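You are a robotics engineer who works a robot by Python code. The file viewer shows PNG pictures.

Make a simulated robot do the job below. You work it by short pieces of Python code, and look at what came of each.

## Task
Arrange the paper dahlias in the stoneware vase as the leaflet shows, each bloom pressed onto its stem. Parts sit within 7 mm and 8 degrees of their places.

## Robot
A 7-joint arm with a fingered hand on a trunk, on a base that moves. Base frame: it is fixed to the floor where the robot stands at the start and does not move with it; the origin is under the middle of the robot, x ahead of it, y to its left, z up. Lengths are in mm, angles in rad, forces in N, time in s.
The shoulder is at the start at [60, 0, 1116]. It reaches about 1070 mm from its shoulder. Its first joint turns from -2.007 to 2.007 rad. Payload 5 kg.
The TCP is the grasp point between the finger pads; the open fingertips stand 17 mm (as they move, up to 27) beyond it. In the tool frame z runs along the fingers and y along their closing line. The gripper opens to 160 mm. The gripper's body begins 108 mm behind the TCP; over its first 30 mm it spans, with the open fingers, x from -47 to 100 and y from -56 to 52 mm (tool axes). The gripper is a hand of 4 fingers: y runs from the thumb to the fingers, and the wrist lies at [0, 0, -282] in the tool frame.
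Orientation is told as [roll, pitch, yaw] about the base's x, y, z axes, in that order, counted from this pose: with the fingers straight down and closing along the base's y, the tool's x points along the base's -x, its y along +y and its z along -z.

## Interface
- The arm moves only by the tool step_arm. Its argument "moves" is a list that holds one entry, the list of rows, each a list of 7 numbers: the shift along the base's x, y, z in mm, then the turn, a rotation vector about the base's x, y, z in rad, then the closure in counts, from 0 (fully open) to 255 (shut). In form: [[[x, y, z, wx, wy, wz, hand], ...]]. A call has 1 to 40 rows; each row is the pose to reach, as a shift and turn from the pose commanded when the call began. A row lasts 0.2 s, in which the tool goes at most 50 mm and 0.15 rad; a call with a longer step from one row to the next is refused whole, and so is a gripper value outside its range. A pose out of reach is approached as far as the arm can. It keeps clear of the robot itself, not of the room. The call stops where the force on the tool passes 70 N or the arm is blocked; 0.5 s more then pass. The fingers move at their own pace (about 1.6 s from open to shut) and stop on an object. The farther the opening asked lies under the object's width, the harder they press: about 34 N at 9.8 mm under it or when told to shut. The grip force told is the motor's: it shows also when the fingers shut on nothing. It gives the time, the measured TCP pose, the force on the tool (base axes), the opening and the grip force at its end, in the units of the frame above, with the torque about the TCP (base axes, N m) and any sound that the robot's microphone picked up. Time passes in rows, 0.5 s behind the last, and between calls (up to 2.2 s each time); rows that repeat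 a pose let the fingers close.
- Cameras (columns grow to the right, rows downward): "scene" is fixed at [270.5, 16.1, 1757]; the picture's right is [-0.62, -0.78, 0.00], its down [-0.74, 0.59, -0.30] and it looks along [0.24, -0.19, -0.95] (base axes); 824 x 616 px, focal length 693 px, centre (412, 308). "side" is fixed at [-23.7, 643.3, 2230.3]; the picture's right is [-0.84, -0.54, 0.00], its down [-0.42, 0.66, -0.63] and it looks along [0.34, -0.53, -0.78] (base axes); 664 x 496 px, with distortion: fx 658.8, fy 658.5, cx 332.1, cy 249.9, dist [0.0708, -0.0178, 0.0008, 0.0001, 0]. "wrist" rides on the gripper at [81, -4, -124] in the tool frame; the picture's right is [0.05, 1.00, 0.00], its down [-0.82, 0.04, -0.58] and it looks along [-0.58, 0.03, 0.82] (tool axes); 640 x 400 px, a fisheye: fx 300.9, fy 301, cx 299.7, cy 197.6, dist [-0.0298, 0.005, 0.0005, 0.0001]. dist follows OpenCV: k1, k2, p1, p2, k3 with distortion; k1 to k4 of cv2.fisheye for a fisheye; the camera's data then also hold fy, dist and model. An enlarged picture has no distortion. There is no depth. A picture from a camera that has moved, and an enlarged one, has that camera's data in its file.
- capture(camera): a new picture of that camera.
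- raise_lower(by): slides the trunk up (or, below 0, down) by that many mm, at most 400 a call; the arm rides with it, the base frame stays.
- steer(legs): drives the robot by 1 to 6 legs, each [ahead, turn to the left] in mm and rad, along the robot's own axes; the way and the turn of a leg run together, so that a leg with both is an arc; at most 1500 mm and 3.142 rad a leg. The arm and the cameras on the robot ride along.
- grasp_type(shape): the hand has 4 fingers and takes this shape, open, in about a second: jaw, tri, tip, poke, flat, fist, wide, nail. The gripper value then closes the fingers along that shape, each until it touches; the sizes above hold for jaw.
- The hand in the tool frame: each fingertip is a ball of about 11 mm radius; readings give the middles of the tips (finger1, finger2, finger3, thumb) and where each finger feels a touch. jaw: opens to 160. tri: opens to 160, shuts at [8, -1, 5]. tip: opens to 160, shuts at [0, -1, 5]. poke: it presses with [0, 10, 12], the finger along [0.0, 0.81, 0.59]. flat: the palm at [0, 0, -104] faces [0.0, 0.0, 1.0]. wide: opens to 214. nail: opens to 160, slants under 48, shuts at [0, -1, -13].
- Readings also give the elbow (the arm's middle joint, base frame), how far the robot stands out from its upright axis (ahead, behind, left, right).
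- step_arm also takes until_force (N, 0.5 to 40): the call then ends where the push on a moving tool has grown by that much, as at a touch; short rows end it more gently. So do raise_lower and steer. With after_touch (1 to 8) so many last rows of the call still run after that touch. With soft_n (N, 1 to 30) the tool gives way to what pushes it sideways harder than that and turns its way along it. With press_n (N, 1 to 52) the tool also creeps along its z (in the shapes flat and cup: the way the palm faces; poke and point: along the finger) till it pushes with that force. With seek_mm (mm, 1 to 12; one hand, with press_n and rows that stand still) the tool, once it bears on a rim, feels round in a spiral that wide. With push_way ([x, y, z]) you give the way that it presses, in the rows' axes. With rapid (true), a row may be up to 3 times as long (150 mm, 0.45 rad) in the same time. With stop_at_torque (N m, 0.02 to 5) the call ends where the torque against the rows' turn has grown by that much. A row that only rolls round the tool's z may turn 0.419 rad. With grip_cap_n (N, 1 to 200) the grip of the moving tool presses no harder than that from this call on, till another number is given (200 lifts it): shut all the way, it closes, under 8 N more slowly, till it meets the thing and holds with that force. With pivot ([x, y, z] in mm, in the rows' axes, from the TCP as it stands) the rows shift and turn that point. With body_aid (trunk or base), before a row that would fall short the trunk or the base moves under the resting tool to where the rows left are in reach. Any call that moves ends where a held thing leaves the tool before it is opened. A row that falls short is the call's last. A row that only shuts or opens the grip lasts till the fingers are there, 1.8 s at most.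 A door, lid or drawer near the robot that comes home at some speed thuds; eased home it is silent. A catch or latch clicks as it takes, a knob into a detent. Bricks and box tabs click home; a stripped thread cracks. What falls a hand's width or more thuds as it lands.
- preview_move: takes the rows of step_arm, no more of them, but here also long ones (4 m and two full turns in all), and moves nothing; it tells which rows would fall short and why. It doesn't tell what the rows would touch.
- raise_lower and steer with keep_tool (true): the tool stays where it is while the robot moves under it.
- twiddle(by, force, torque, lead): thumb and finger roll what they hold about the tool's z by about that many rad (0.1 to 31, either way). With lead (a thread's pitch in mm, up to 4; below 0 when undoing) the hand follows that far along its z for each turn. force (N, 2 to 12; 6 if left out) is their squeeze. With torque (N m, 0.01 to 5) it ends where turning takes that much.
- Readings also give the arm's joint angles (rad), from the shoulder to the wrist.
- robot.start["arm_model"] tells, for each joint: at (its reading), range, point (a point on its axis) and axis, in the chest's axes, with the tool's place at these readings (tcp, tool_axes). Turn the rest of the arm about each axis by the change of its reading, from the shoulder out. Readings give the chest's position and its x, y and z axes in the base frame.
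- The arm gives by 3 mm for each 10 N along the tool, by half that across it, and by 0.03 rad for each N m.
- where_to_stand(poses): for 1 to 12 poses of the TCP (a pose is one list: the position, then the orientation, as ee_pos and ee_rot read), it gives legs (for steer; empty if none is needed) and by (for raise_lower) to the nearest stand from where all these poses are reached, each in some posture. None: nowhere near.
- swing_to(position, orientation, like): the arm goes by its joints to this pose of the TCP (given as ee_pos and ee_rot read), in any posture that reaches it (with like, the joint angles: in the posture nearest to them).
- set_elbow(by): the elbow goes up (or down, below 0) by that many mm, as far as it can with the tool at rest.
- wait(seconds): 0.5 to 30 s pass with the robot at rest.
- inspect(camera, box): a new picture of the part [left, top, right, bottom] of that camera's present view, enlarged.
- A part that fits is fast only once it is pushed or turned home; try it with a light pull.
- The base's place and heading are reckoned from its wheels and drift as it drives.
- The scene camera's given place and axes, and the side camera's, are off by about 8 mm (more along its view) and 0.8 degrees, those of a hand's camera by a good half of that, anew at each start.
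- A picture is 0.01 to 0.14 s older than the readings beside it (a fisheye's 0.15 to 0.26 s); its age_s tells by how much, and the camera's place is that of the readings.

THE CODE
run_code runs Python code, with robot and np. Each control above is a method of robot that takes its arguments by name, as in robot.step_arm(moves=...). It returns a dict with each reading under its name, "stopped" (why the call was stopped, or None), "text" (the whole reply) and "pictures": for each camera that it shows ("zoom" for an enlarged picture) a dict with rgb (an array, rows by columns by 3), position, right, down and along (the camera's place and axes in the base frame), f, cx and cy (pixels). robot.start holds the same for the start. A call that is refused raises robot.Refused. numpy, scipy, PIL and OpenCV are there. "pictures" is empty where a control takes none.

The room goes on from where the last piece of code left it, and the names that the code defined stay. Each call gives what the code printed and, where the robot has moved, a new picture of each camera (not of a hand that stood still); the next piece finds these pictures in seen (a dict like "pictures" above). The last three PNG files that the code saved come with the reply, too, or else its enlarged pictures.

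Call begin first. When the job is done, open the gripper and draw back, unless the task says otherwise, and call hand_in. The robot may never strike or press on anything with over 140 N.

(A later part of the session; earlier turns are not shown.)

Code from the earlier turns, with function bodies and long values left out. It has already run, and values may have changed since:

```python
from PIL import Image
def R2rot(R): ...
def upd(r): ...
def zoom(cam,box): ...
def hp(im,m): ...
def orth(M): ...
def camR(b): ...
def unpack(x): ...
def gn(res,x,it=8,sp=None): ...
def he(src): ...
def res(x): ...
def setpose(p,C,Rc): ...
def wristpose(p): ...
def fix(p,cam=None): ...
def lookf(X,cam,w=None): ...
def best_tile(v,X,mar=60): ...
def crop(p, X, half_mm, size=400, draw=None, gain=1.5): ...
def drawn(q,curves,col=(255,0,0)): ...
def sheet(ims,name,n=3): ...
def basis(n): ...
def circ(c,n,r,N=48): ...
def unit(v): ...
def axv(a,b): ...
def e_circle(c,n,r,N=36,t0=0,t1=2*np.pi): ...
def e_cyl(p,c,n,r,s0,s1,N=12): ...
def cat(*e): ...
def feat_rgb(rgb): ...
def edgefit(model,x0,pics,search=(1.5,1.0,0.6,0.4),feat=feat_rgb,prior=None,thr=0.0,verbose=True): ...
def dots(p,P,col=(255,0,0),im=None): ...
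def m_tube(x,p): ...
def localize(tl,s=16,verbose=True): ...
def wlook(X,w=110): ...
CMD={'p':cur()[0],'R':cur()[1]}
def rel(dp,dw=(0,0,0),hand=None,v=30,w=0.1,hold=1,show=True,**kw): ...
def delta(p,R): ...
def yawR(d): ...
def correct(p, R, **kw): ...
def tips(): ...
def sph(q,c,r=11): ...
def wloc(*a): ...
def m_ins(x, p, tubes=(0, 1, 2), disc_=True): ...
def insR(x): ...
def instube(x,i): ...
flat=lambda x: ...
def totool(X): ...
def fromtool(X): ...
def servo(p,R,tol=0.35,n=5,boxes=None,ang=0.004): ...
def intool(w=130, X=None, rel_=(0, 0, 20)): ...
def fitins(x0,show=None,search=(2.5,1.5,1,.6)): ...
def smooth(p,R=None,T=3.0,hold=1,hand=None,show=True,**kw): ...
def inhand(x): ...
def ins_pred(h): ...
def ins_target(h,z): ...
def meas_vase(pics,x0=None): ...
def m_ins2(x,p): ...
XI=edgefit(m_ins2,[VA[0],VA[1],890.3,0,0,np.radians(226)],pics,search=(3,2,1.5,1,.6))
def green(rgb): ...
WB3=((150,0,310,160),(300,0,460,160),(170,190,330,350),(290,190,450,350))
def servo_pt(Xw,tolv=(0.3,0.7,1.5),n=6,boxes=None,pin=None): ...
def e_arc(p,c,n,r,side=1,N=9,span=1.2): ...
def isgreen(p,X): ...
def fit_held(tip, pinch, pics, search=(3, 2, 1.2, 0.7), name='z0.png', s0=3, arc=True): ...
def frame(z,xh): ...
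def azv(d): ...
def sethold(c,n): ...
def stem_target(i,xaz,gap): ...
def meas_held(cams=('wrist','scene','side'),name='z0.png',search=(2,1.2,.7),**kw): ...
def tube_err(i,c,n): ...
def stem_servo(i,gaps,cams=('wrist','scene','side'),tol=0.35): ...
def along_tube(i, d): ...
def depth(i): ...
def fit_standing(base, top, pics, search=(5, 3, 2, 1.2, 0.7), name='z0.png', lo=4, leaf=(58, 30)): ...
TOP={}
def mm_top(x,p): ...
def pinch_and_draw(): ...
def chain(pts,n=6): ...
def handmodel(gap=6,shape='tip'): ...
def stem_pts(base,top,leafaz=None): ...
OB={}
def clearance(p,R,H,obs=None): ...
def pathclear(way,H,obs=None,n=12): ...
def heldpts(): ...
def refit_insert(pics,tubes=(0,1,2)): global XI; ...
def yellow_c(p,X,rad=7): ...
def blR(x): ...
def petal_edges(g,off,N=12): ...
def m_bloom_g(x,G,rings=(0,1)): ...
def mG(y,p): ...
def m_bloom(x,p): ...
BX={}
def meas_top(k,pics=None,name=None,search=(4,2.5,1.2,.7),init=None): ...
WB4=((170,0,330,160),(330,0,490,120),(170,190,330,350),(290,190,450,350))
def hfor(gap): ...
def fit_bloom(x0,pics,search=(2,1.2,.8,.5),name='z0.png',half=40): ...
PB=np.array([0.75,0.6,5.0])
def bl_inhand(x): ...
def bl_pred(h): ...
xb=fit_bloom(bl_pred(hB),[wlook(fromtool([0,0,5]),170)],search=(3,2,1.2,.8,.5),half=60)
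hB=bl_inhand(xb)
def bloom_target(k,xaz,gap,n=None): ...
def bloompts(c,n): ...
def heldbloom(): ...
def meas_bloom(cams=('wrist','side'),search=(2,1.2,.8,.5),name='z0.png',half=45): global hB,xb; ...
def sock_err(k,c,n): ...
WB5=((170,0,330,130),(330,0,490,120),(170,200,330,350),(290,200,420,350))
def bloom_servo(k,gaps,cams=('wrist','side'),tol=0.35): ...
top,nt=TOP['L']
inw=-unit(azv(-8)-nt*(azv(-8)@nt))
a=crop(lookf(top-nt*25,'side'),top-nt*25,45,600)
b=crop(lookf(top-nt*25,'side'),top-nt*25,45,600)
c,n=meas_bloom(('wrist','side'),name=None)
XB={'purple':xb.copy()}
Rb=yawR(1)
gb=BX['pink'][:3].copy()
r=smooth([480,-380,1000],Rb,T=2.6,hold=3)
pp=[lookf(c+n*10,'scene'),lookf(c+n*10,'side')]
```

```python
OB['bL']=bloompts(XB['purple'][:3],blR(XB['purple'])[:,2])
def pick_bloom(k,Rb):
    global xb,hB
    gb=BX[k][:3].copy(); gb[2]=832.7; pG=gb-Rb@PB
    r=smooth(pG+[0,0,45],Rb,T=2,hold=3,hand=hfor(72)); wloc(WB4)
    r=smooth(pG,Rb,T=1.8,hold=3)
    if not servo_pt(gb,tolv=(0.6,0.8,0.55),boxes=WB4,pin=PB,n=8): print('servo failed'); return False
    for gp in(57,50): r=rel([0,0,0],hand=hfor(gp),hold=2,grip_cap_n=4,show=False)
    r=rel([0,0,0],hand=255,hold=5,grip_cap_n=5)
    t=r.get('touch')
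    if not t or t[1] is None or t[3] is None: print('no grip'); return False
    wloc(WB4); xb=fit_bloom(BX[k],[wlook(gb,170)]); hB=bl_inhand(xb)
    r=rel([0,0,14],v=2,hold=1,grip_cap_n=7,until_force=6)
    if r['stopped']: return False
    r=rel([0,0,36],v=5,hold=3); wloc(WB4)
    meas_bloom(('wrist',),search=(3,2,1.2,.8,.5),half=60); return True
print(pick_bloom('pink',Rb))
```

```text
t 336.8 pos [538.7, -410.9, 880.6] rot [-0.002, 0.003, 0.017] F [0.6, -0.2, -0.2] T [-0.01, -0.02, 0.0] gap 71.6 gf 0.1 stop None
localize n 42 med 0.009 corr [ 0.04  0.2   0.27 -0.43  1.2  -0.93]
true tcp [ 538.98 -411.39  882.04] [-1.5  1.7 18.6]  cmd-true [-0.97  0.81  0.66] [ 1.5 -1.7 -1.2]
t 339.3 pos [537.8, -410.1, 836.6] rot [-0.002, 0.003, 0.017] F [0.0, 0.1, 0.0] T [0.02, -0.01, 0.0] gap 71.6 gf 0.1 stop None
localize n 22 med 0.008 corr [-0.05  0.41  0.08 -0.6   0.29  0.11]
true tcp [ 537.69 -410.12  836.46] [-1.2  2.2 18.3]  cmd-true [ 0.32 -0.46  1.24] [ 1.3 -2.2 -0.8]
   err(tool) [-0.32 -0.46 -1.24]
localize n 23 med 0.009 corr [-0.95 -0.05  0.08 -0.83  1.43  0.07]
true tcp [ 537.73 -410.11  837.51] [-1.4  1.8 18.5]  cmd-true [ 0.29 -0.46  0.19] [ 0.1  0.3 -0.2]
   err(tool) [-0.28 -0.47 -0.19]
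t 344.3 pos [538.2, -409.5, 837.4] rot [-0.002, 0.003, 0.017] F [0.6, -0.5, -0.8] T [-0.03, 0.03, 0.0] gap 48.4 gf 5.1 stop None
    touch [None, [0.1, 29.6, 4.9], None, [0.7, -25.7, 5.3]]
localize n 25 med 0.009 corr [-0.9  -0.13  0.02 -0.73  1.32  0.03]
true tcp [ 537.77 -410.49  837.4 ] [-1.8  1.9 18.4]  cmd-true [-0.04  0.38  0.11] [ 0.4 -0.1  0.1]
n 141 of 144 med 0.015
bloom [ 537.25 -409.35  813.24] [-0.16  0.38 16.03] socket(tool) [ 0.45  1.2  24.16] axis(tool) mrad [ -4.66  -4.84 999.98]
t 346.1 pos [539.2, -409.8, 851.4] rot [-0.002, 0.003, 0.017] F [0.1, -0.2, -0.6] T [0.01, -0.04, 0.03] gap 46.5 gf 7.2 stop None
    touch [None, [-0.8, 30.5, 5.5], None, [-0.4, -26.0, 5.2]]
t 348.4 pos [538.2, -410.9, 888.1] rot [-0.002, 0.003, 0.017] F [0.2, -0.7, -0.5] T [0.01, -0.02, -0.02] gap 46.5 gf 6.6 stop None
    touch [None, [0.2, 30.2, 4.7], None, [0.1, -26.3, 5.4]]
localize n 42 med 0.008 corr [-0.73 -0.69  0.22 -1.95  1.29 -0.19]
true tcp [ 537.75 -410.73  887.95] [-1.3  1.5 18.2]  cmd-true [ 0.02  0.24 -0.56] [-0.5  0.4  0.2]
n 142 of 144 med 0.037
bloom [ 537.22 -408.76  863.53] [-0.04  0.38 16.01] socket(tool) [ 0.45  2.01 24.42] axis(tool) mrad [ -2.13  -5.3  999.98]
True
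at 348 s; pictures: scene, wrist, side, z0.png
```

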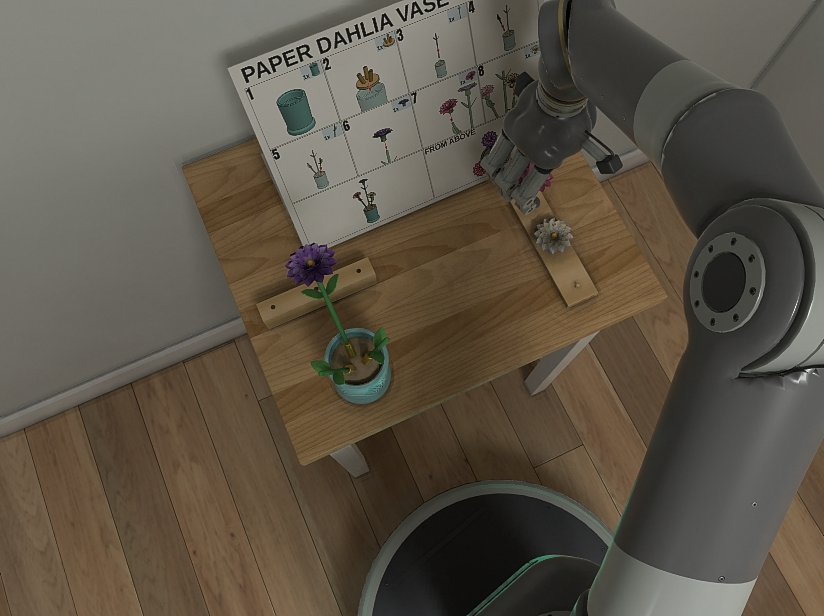

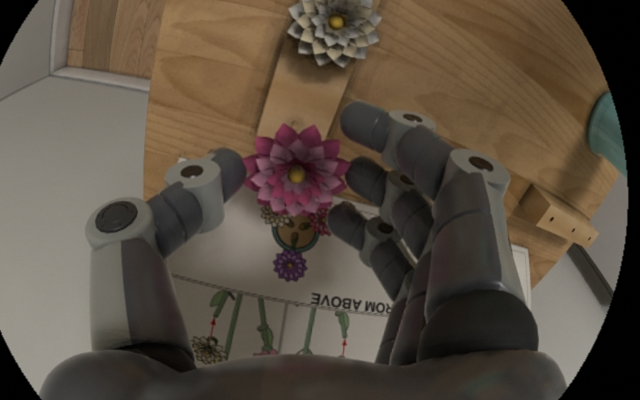

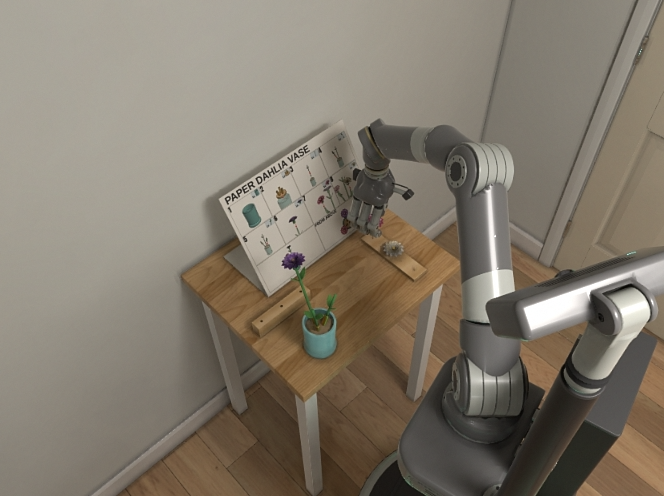

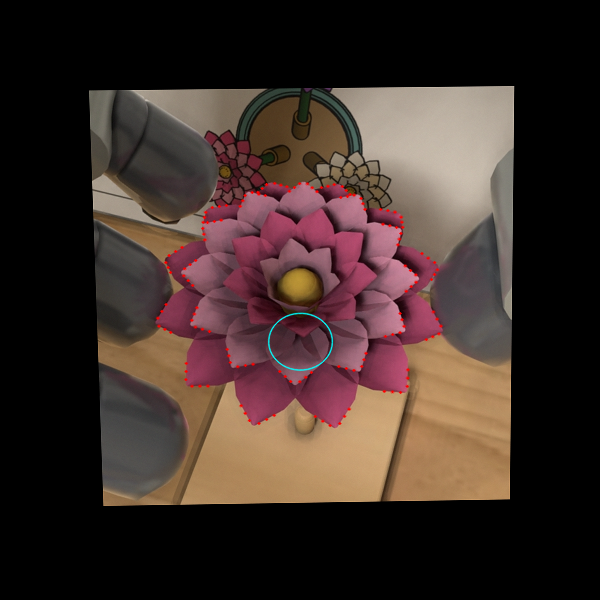

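```python
refit_insert([lookf(XI[:3]+[0,0,20],'scene'),lookf(XI[:3]+[0,0,20],'side')])
ims=meas_top('M',search=(2.5,1.2,.7))+meas_top('S',search=(2.5,1.2,.7)); sheet(ims,'z0.png',4)
Hj=handmodel(76,'jaw')
for xaz in(68,98,128,158,188,218):
    p1,R1=bloom_target('M',xaz,80); p2,_=bloom_target('M',xaz,-12)
    print(xaz,np.degrees(R2rot(R1)).round(),end=' '); pathclear([(p1,R1),(p2,R1)],Hj,{k:OB[k] for k in('L','bL','S','M')})
```

```text
n 180 of 240 med 0.118
insert [477.07 -49.22 890.27] [ -0.01  -0.01 233.12] shift [ 0.23  0.14 -0.02]
n 83 of 90 med 0.044
M [ 455.83    0.83 1034.71] L 116.77 tilt 16.96 az 112.9 off [-1.39  3.61 -1.04]
n 90 of 90 med 0.061
S [450.53 -82.72 996.68] L 77.01 tilt 16.95 az -129.7 off [-2.39 -1.32 -0.67]
68 [  13.  -12. -115.] {(0, 'L'): 22, (0, 'bL'): 11, (0, 'M'): 29}
98 [  5. -16. -83.] {(0, 'L'): 16, (0, 'bL'): 15, (0, 'M'): 23}
128 [ -4. -16. -51.] {(0, 'L'): 32, (0, 'bL'): 45, (0, 'M'): 23}
158 [-12. -11. -19.] {(0, 'S'): 55, (0, 'M'): 29}
188 [-16.  -4.   9.] {(0, 'L'): 53, (0, 'bL'): 41, (0, 'S'): 56, (0, 'M'): 33}
218 [-16.   4.  37.] {(0, 'L'): 32, (0, 'bL'): 14, (0, 'M'): 33}
at 348 s; pictures: z0.png
```

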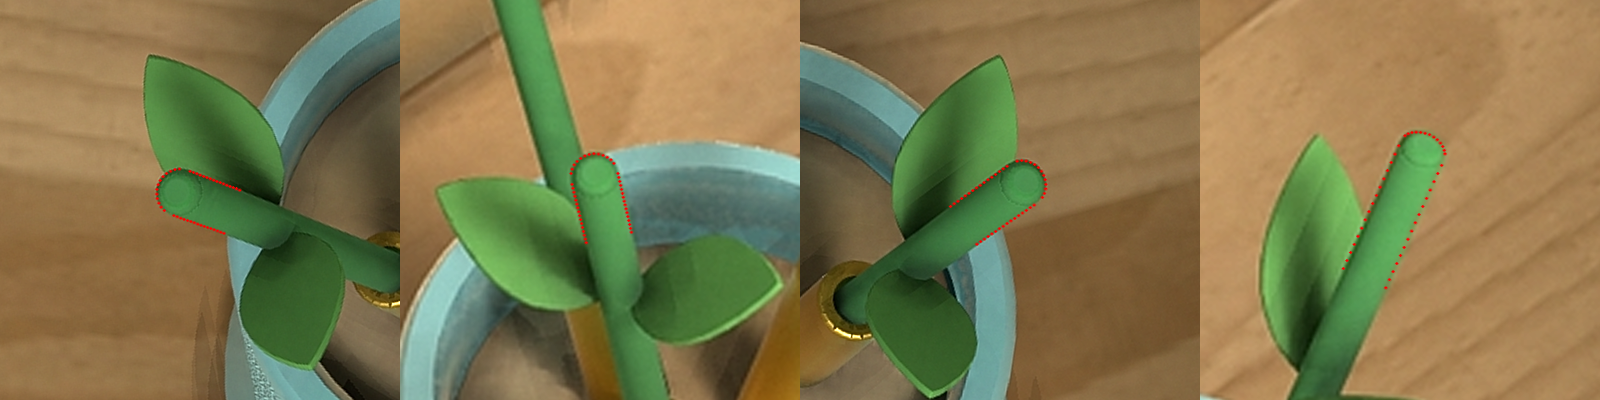

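```python
XAZ=158
pT,RT=bloom_target('M',XAZ,70); top,nt=TOP['M']
way=[(CMD['p'],CMD['R']),(np.array([470,-350,1030.]),yawR(0)),(np.array([420,-150,1150.]),yawR(-10)),(pT+nt*15,RT),(pT,RT)]
pathclear(way,np.vstack([handmodel(56,'jaw'),heldbloom()]))
for (p_,R_),T in zip(way[1:],(2.6,3,3,1)):
    r=smooth(p_,R_,T=T,hold=4 if T==1 else 1)
    if r['stopped']: break
print(r['joint angles'])
wloc(WB5); c,n=meas_bloom(('wrist',)); sock_err('M',c,n)
pw=wlook(top-nt*15,80)
q=crop(pw,top-nt*10,25,600); Image.fromarray(drawn(q,[circ(top,nt,2.93),np.array([top,top-nt*40])])).save('z1.png')
```

```text
{(0, 'leaflet'): 54, (0, 'white'): 37, (2, 'bL'): 56}
t 351.5 pos [471.0, -349.1, 1031.3] rot [0.001, 0.005, 0.0] F [0.4, 0.6, 0.0] T [0.0, 0.02, 0.0] gap 46.5 gf 6.8 stop None
    touch [None, [-0.2, 29.0, 5.3], None, [-0.2, -25.6, 5.3]]
t 354.9 pos [421.5, -149.0, 1150.9] rot [0.002, 0.001, -0.178] F [-0.1, 0.3, 0.5] T [0.0, -0.01, 0.02] gap 46.4 gf 6.4 stop None
    touch [None, [0.4, 30.6, 4.3], None, [-0.3, -25.4, 5.5]]
t 358.3 pos [442.8, 27.7, 1141.9] rot [-0.208, -0.205, -0.342] F [-0.3, -0.2, 0.1] T [0.02, -0.02, -0.02] gap 46.5 gf 7.1 stop None
    touch [None, [0.3, 30.1, 4.8], None, [-0.3, -25.5, 4.7]]
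t 360.2 pos [444.6, 24.8, 1124.9] rot [-0.208, -0.205, -0.343] F [0.0, -0.2, -0.2] T [-0.01, -0.02, -0.01] gap 46.5 gf 6.8 stop None
    touch [None, [0.8, 29.2, 5.2], None, [0.8, -25.8, 5.3]]
[0.632, -0.215, 0.798, 2.087, -0.517, 1.333, -1.367]
localize n 108 med 0.016 corr [-0.42  0.78  0.    0.08  0.57  0.22]
true tcp [ 445.     24.77 1125.68] [-207.5 -205.  -342.3]  cmd-true [-0.22 -0.68 -0.12] [-2.5  5.6  1.4]
n 144 of 144 med 0.045
bloom [ 448.36   20.5  1101.91] [-7.06 14.98 -5.82] socket(tool) [ 0.34  2.16 24.28] axis(tool) mrad [ -1.69   3.96 999.99]
   gap(shoulder->mouth) 70.42 lat [ 0.53  0.75 -0.15] |0.93| angle 0.78
at 360 s; pictures: scene, wrist, side, z0.png, z1.png
```

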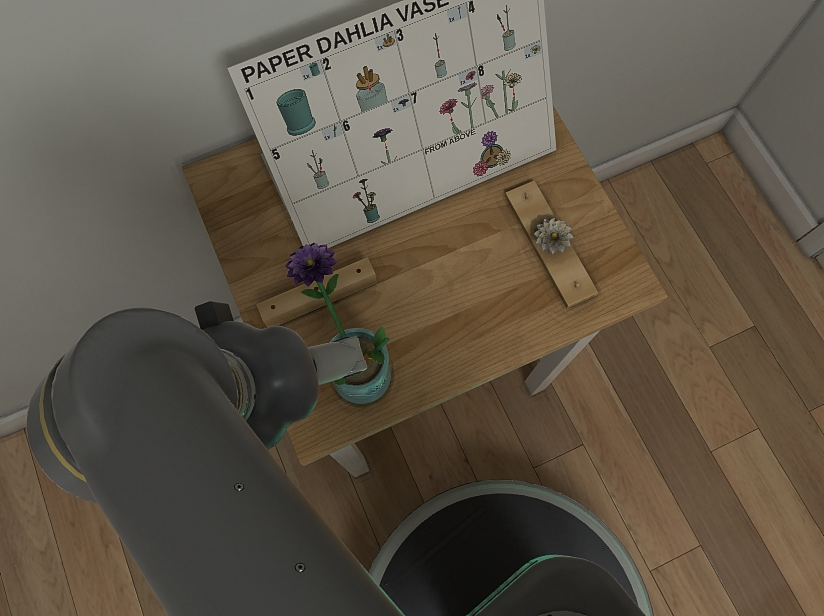

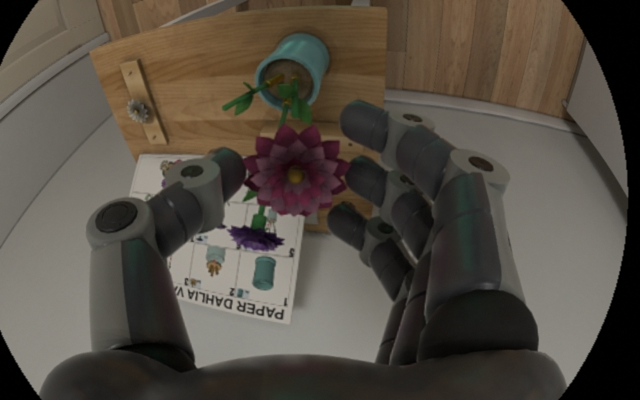

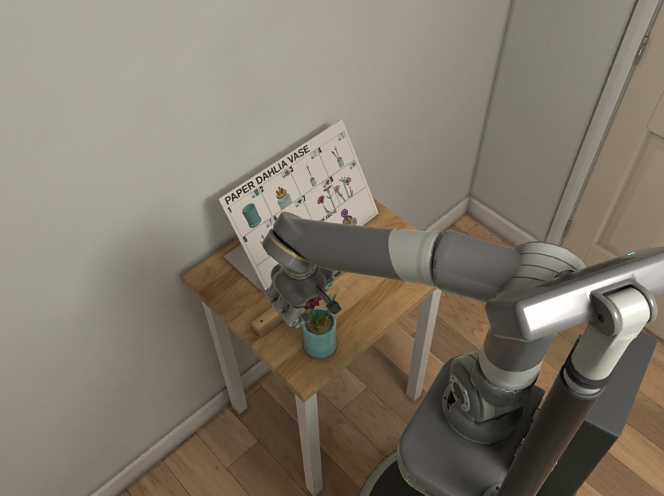

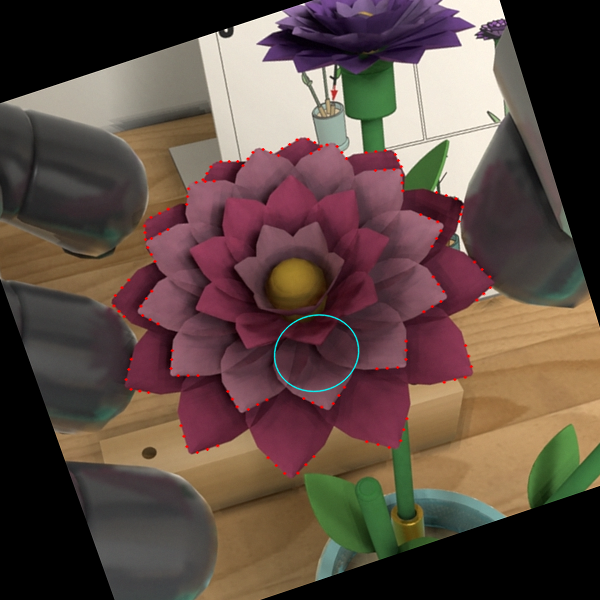

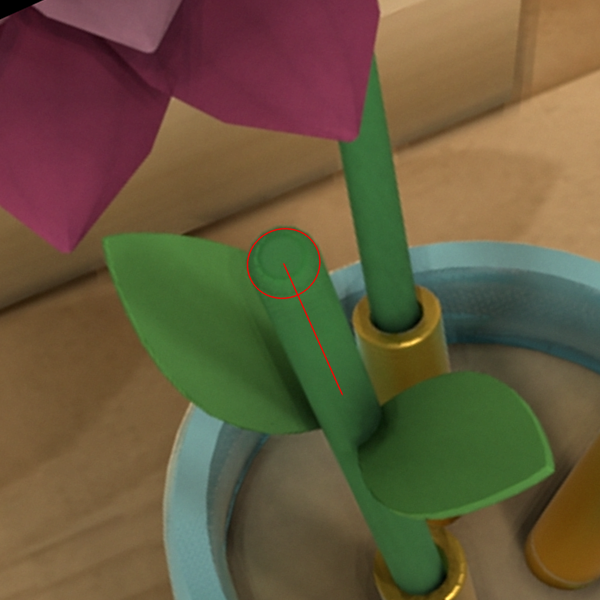

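```python
pT,RT=bloom_target('M',XAZ,18)
r=smooth(pT,RT,T=2,hold=4); wloc(WB5)
ok=bloom_servo('M',[9,4,4,4,4],cams=('wrist',),tol=0.5); print(ok)
```

```text
t 363.1 pos [450.7, 12.1, 1076.2] rot [-0.225, -0.199, -0.342] F [0.0, -0.6, -0.2] T [-0.01, 0.02, -0.01] gap 46.5 gf 6.7 stop None
    touch [None, [-0.7, 30.3, 4.2], None, [0.0, -25.8, 5.2]]
localize n 101 med 0.015 corr [-0.33  0.06 -0.16 -0.25  0.39 -0.22]
true tcp [ 450.86   10.57 1076.07] [-224.7 -198.7 -339.8]  cmd-true [-0.24 -0.38 -0.4 ] [ 2.5 -3.4  0.6]
n 144 of 144 med 0.042
bloom [ 453.92    5.98 1052.34] [-6.38 15.8  -5.79] socket(tool) [ 0.36  2.14 24.26] axis(tool) mrad [ -1.44   3.32 999.99]
   gap(shoulder->mouth) 18.47 lat [ 0.19  0.19 -0.03] |0.27| angle 0.28
localize n 101 med 0.015 corr [ 1.34  0.41  0.15  0.9  -0.07 -0.36]
true tcp [ 451.73    8.75 1067.14] [-224.6 -198.6 -339.9]  cmd-true [ 0.02 -0.91 -0.09] [-0.2 -0.1  0. ]
n 144 of 144 med 0.042
bloom [ 454.79    4.17 1043.41] [-6.38 15.76 -5.78] socket(tool) [ 0.36  2.16 24.26] axis(tool) mrad [ -1.43   3.81 999.99]
   gap(shoulder->mouth) 9.34 lat [ 0.02  0.83 -0.23] |0.86| angle 0.26
localize n 101 med 0.015 corr [-0.15  0.8  -0.61 -0.06  1.05 -0.57]
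true tcp [ 452.02    5.15 1062.64] [-224.6 -198.6 -339.9]  cmd-true [ 0.3   1.33 -0.38] [-0.  0.  0.]
n 143 of 144 med 0.042
bloom [ 455.06    0.58 1038.92] [-6.38 15.75 -5.78] socket(tool) [ 0.38  2.16 24.24] axis(tool) mrad [ -1.24   4.02 999.99]
   gap(shoulder->mouth) 4.06 lat [-0.31 -1.33  0.34] |1.41| angle 0.25
localize n 101 med 0.016 corr [-0.22 -0.19 -0.31 -0.29  0.68 -0.43]
true tcp [ 452.75    6.07 1062.61] [-224.6 -198.7 -339.9]  cmd-true [-0.41  0.4  -0.36] [ 0.1  0.1 -0. ]
n 142 of 144 med 0.042
bloom [ 455.8     1.5  1038.88] [-6.38 15.75 -5.78] socket(tool) [ 0.37  2.16 24.25] axis(tool) mrad [ -1.22   4.07 999.99]
   gap(shoulder->mouth) 4.18 lat [ 0.45 -0.45  0.18] |0.66| angle 0.25
localize n 98 med 0.016 corr [ 0.1   0.27  0.76 -1.31  0.08 -0.52]
true tcp [ 451.91    6.92 1061.23] [-224.8 -198.7 -339.9]  cmd-true [ 0.42 -0.44  1.03] [ 0.2 -0.   0. ]
n 144 of 144 med 0.042
bloom [ 454.94    2.34 1037.51] [-6.38 15.75 -5.78] socket(tool) [ 0.38  2.16 24.24] axis(tool) mrad [ -1.17   4.15 999.99]
   gap(shoulder->mouth) 3.19 lat [-0.52  0.66 -0.25] |0.88| angle 0.25
localize n 99 med 0.017 corr [-0.11  0.02 -0.39  0.85 -0.01  0.36]
true tcp [ 452.7     6.67 1062.83] [-224.6 -198.8 -340. ]  cmd-true [-0.36 -0.2  -0.58] [-0.1  0.2  0.1]
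n 142 of 144 med 0.041
bloom [ 455.74    2.1  1039.12] [-6.38 15.76 -5.79] socket(tool) [ 0.37  2.16 24.25] axis(tool) mrad [ -1.14   3.84 999.99]
   gap(shoulder->mouth) 4.57 lat [0.43 0.05 0.04] |0.44| angle 0.26
True
at 369 s; pictures: scene, wrist, side, z0.png
```

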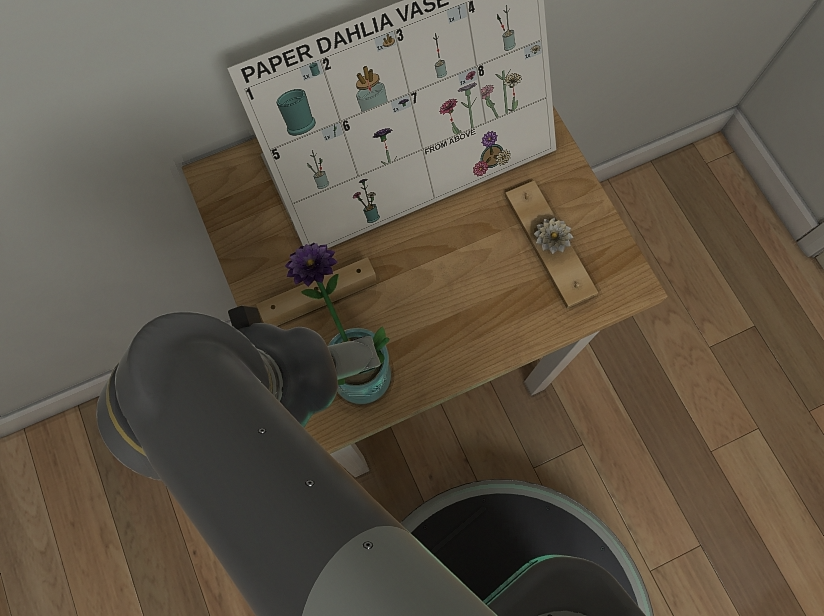

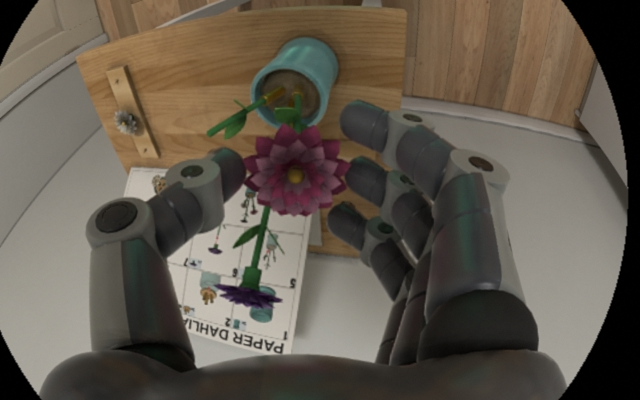

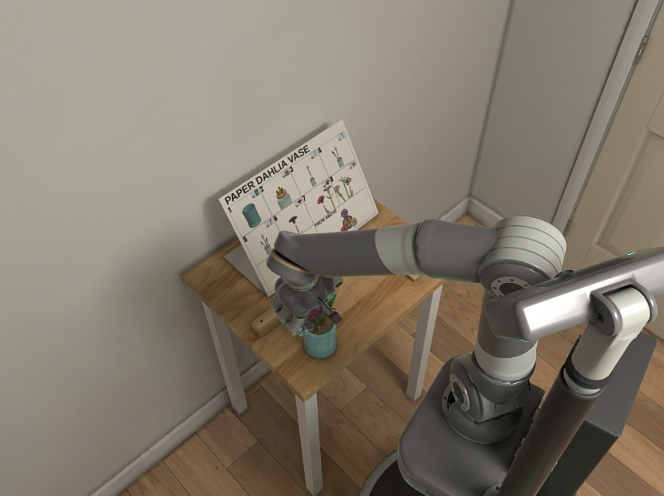

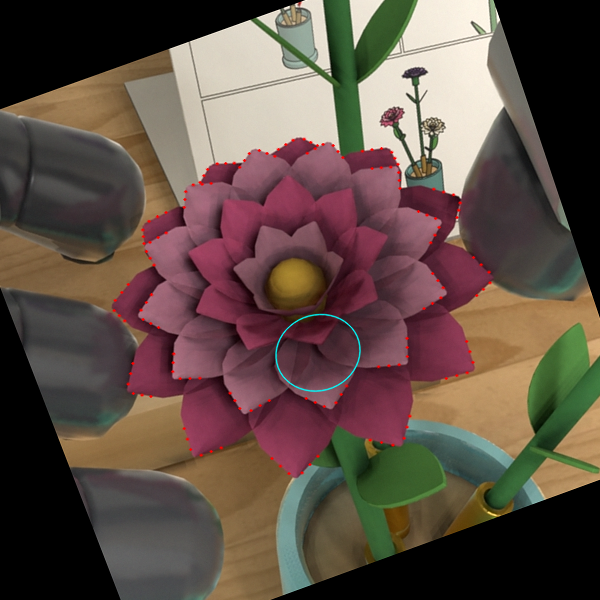

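```python
def press_on(k,corr,cams=('wrist',)):
    top,nt=TOP[k]; out=unit(nt*[1,1,0]); inw=-unit(out-nt*(out@nt))
    r=rel(-9*nt+np.array(corr),v=0.7,hold=3,until_force=2.5)
    wloc(WB5); c,n=meas_bloom(cams); gap,lat,_=sock_err(k,c,n)
    if r['stopped'] or gap>-2.5: print('met resistance early'); return r
    r=rel(-13*nt+1.0*inw,v=0.7,hold=3,until_force=3)
    wloc(WB5); c,n=meas_bloom(cams); sock_err(k,c,n); return r
r=press_on('M',[-0.2,-0.2,0])
```

```text
t 372.6 pos [452.9, 3.1, 1053.1] rot [-0.225, -0.199, -0.342] F [-0.2, 1.4, -0.4] T [-0.01, -0.01, -0.01] gap 46.5 gf 7.2 stop None
    touch [None, [0.5, 29.9, 5.1], None, [0.1, -26.4, 5.2]]
localize n 96 med 0.015 corr [ 0.64  0.92 -0.07 -0.55  0.48 -0.22]
true tcp [ 453.6     3.85 1053.81] [-224.6 -198.7 -340. ]  cmd-true [-0.08  0.21  0.42] [ 0.  -0.1  0. ]
n 144 of 144 med 0.04
bloom [ 456.61   -0.7  1030.12] [-6.36 15.72 -5.79] socket(tool) [ 0.4   2.16 24.2 ] axis(tool) mrad [ -0.75   4.42 999.99]
   gap(shoulder->mouth) -4.88 lat [ 0.23 -0.22  0.09] |0.33| angle 0.26
t 375.8 pos [454.2, 2.8, 1048.0] rot [-0.225, -0.199, -0.342] F [-0.8, 0.1, 0.5] T [0.0, 0.03, 0.0] gap 46.7 gf 7.5 stop stopped in row 13: the force on the tool changed by as much as was asked; the commanded pose now lies on the row's line, as far along as the tool got
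    touch [None, [0.0, 30.0, 3.8], None, [-0.1, -25.9, 5.2]]
    heard snap
localize n 94 med 0.016 corr [-0.4  -0.24  0.46 -0.65  0.55 -0.79]
true tcp [ 454.61    2.1  1048.03] [-225.1 -198.9 -339.8]  cmd-true [-0.41  0.7  -0.03] [ 0.  -0.1 -2.2]
n 144 of 144 med 0.039
bloom [ 457.51   -2.17 1024.78] [-6.25 15.2  -5.78] socket(tool) [ 0.52  2.29 23.7 ] axis(tool) mrad [  4.63  12.6  999.91]
   gap(shoulder->mouth) -10.49 lat [ 0.49 -0.18  0.11] |0.53| angle 0.55
at 376 s; pictures: scene, wrist, side, z0.png
```

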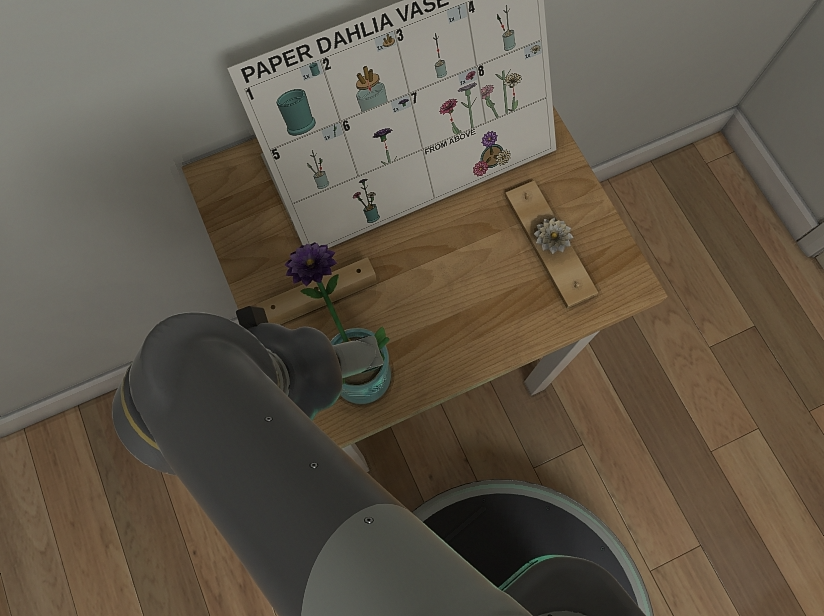

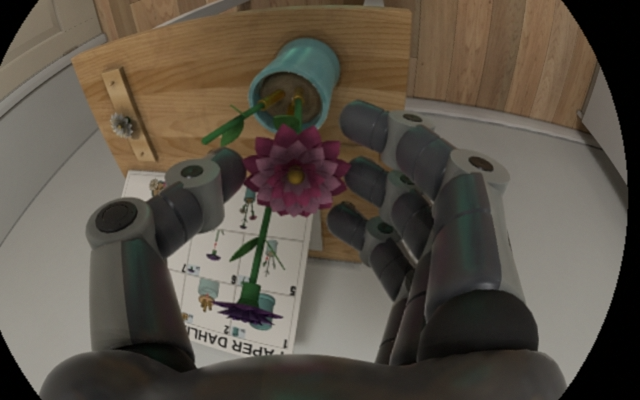

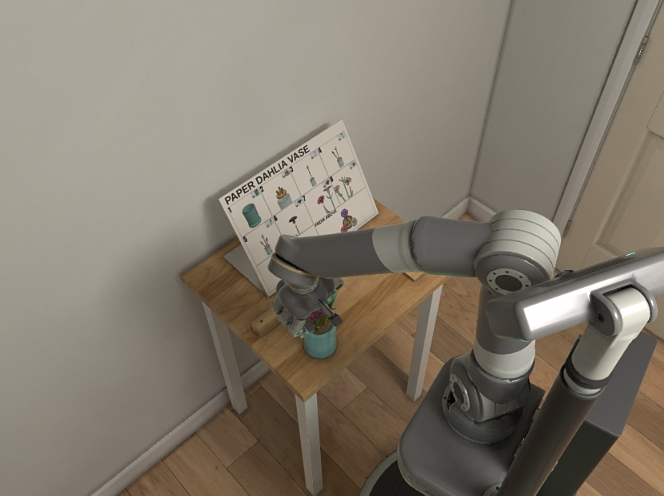

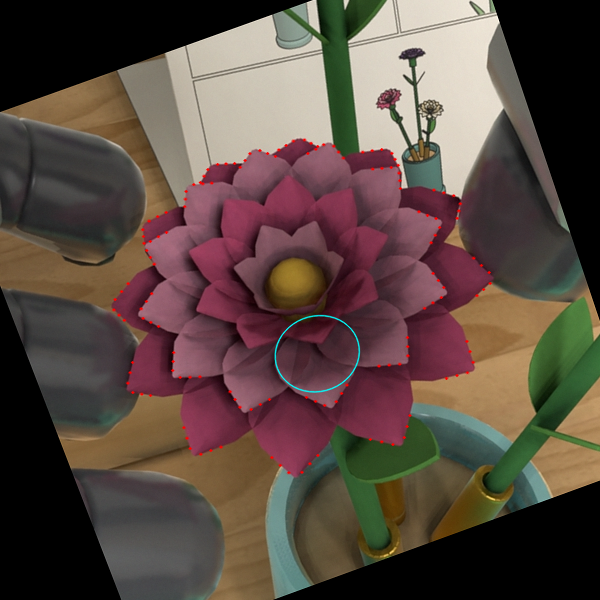

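```python
def test_and_release(k,cams=('wrist',)):
    top,nt=TOP[k]
    r=rel(-2.5*nt,v=0.5,hold=3,until_force=4.5); print(r.get('mean force'))
    wloc(WB5); c,n=meas_bloom(cams,name=None); sock_err(k,c,n)
    a=zoom('wrist',[245,70,345,170])
    r=rel(6.5*nt,v=1,hold=4,until_force=9)
    wloc(WB5); c,n=meas_bloom(cams,name=None); sock_err(k,c,n)
    b=zoom('wrist',[245,70,345,170])
    sheet([a['rgb'],b['rgb'],(a['rgb']//2+b['rgb']//2)],'z0.png',3)
    r=rel(-8*nt,v=0.7,hold=2,until_force=3)
    wloc(WB5); c,n=meas_bloom(cams,name=None); gap,_,_=sock_err(k,c,n)
    return gap,c,n
gap,c,n=test_and_release('M')
```

```text
t 377.6 pos [454.7, -0.3, 1047.1] rot [-0.227, -0.199, -0.342] F [-1.6, 0.1, 2.4] T [-0.06, 0.04, -0.03] gap 46.7 gf 6.7 stop None
    touch [None, [-0.5, 29.1, 1.1], None, [0.6, -25.1, 4.1]]
[-0.74, 0.42, 3.8]
localize n 94 med 0.015 corr [ 0.13  0.05 -0.2  -1.01  0.52 -0.06]
true tcp [ 454.6    -0.1  1047.17] [-226.6 -199.5 -340. ]  cmd-true [ 0.3   1.52 -1.53] [ 1.6 -0.   0.5]
n 142 of 144 med 0.036
bloom [ 457.45   -3.38 1025.11] [-6.28 14.53 -5.74] socket(tool) [ 0.66  2.93 22.27] axis(tool) mrad [  8.75  25.4  999.64]
   gap(shoulder->mouth) -10.49 lat [ 0.43 -1.39  0.44] |1.52| angle 1.14
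t 379.9 pos [453.7, 3.1, 1052.1] rot [-0.227, -0.199, -0.342] F [0.4, -0.1, -0.1] T [-0.1, 0.03, -0.04] gap 46.7 gf 6.5 stop None
    touch [None, [0.4, 30.1, 2.9], None, [-0.1, -24.8, 4.2]]
localize n 93 med 0.015 corr [ 0.8  -0.41 -0.62 -0.26 -0.14 -0.63]
true tcp [ 454.71    2.11 1051.5 ] [-227.5 -198.7 -339.8]  cmd-true [-0.85 -0.46  1.88] [ 0.5 -1.   0. ]
n 143 of 144 med 0.038
bloom [ 457.57   -1.45 1028.95] [-6.12 14.66 -5.77] socket(tool) [ 0.64  2.81 22.83] axis(tool) mrad [  9.86  23.12 999.68]
   gap(shoulder->mouth) -6.32 lat [ 1.03 -0.58  0.29] |1.22| angle 1.08
t 382.8 pos [454.0, 1.7, 1046.2] rot [-0.225, -0.199, -0.342] F [-1.1, -0.6, -0.1] T [-0.01, 0.05, 0.02] gap 38.0 gf 7.4 stop stopped in row 11: the force on the tool changed by as much as was asked; the commanded pose now lies on the row's line, as far along as the tool got
localize n 91 med 0.021 corr [ 0.13 -0.01  1.07  0.53  0.56 -0.36]
true tcp [ 454.7     1.39 1046.65] [-225.  -198.3 -339.7]  cmd-true [-0.7   0.31 -0.45] [-0.3 -0.6 -2.3]
n 100 of 144 med 0.151
bloom [ 456.35   -0.63 1024.33] [-3.22 10.1  -5.08] socket(tool) [ 2.22  3.66 22.07] axis(tool) mrad [ 84.69  76.9  993.44]
   gap(shoulder->mouth) -10.38 lat [-0.66  1.34 -0.45] |1.56| angle 6.47
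at 383 s; pictures: scene, wrist, side, z0.png
```

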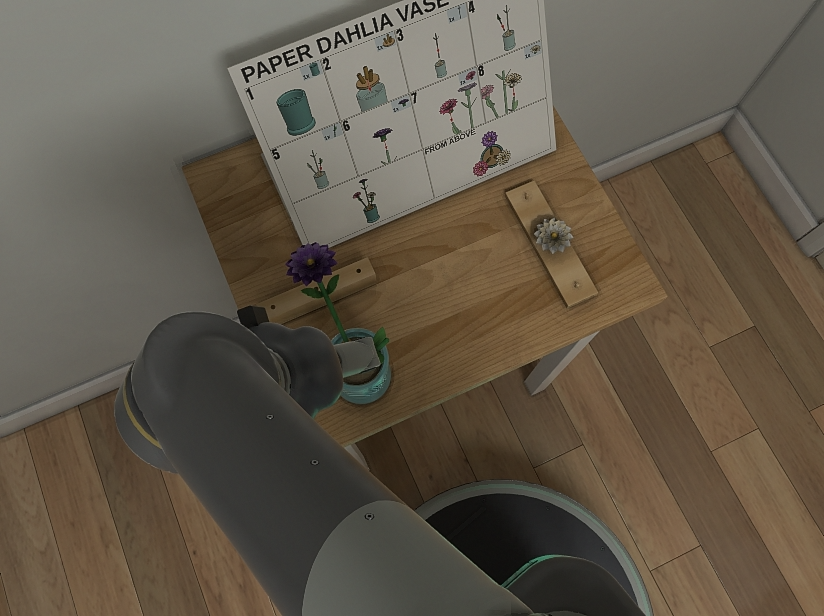

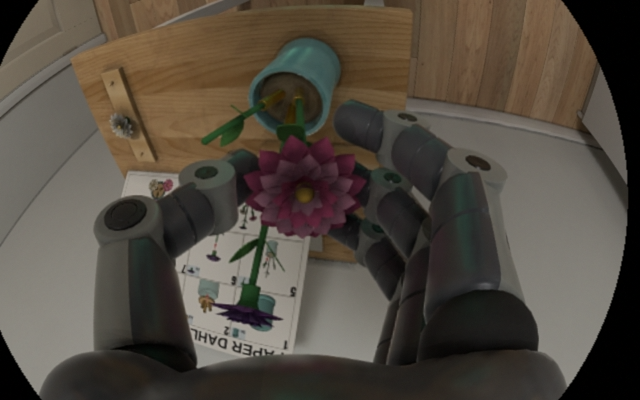

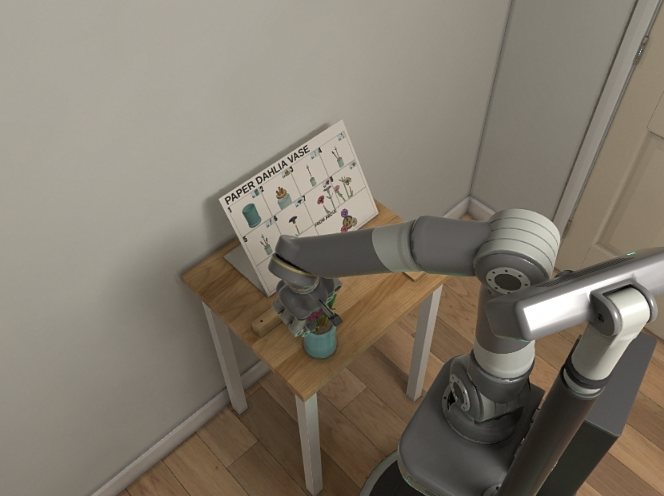

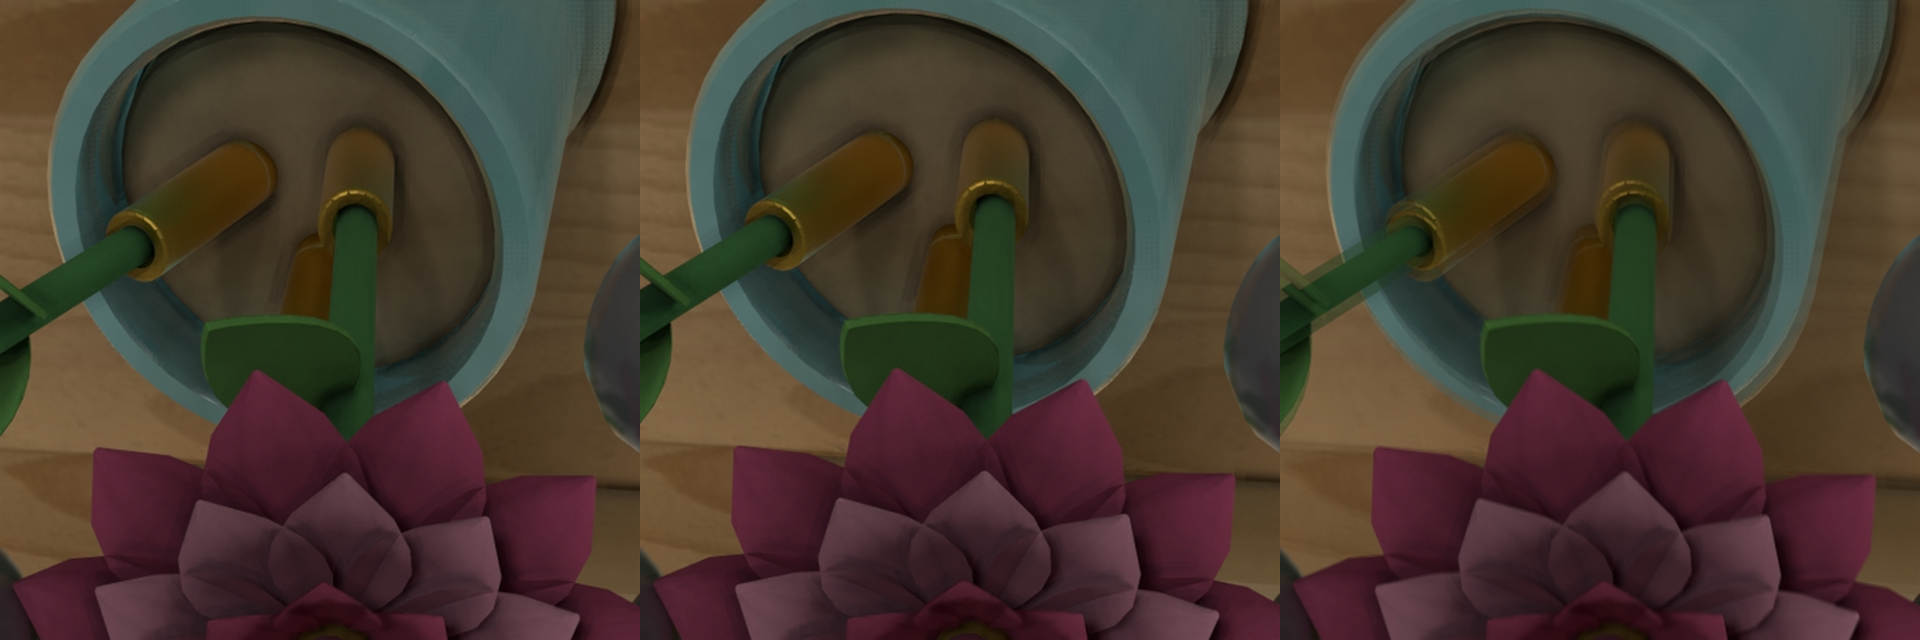

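```python
m,ntube=instube(XI,2)
pw=wlook(fromtool([0,3,-8]),190)
best=None
for up in(8,11,14,17):
    x0=xb.copy(); Rm=blR(np.array([0,0,0,np.radians(-6.3),np.radians(15.2),0])); x0[:3]=np.array([457.5,-2.2,1024.8])+up*TOP['M'][1]; x0[3:]=np.radians([-6.3,15.2,-5.8])
    x_=edgefit(m_bloom,x0,[pw],search=(3,2,1.2,.8,.5)); print(up,x_[:3],np.degrees(x_[3:]),(x_[:3]-TOP['M'][0])@TOP['M'][1])
    if up==11: best=x_
pv=wlook(m+ntube*20,110)
sheet([dots(pw,m_bloom(best,pw)[0]),pv['rgb'],crop(lookf(best[:3],'side'),best[:3],70,640)['rgb']],'z0.png',3)
r=upd(robot.wait(seconds=0.5)); print(r['text'])
```

```text
n 96 of 144 med 0.147
8 [ 466.31   -7.92 1025.87] [-11.47  24.6   -9.01] -11.991744199912313
n 84 of 144 med 0.146
11 [ 473.01   -7.37 1022.03] [-14.79  15.61  -3.68] -16.276293670802378
n 100 of 144 med 0.153
14 [ 474.94   -8.46 1024.82] [-17.24  16.76  -5.54] -14.120403971254444
n 85 of 144 med 0.138
17 [ 458.01   -0.9  1037.5 ] [-7.69 12.34 -3.18] 1.9560971923728783
time_s: 383.6
ee_pos: [453.8, 1.8, 1046.4]
ee_rot: [-0.225, -0.199, -0.342]
force: [-0.2, -1.0, 1.0]
mean force: [-0.05, -0.27, -0.34]
torque: [0.02, 0.02, 0.0]
finger_gap: 28.9
grasp_force: 6.6
shape: jaw
fingertips: [[30.8, 24.6, 4.9], [0.6, 25.2, 6.0], [-30.7, 23.3, 5.6], [-0.7, -23.3, 3.1]]
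touch: [-, [-0.4, 34.1, -14.8], -, [-0.2, -21.4, -15.7]]
joint angles: [0.637, -0.056, 0.827, 2.203, -0.613, 1.108, -1.138]
elbow: [81.2, 21.1, 1502.7]
trunk travel left (down, up): [-724.0, 266.0]
robot x, y, heading: [-2.0, -1.2, 0.005]
stands out: [517.0, 302.0, 345.0, 345.0]
chest position: [-0.4, -0.8, 1113.3]
chest axes: [[1.0, 0.0, 0.0], [0.0, 1.0, -0.0001], [0.0, 0.0001, 1.0]]
at 384 s; pictures: scene, wrist, side, z0.png
```

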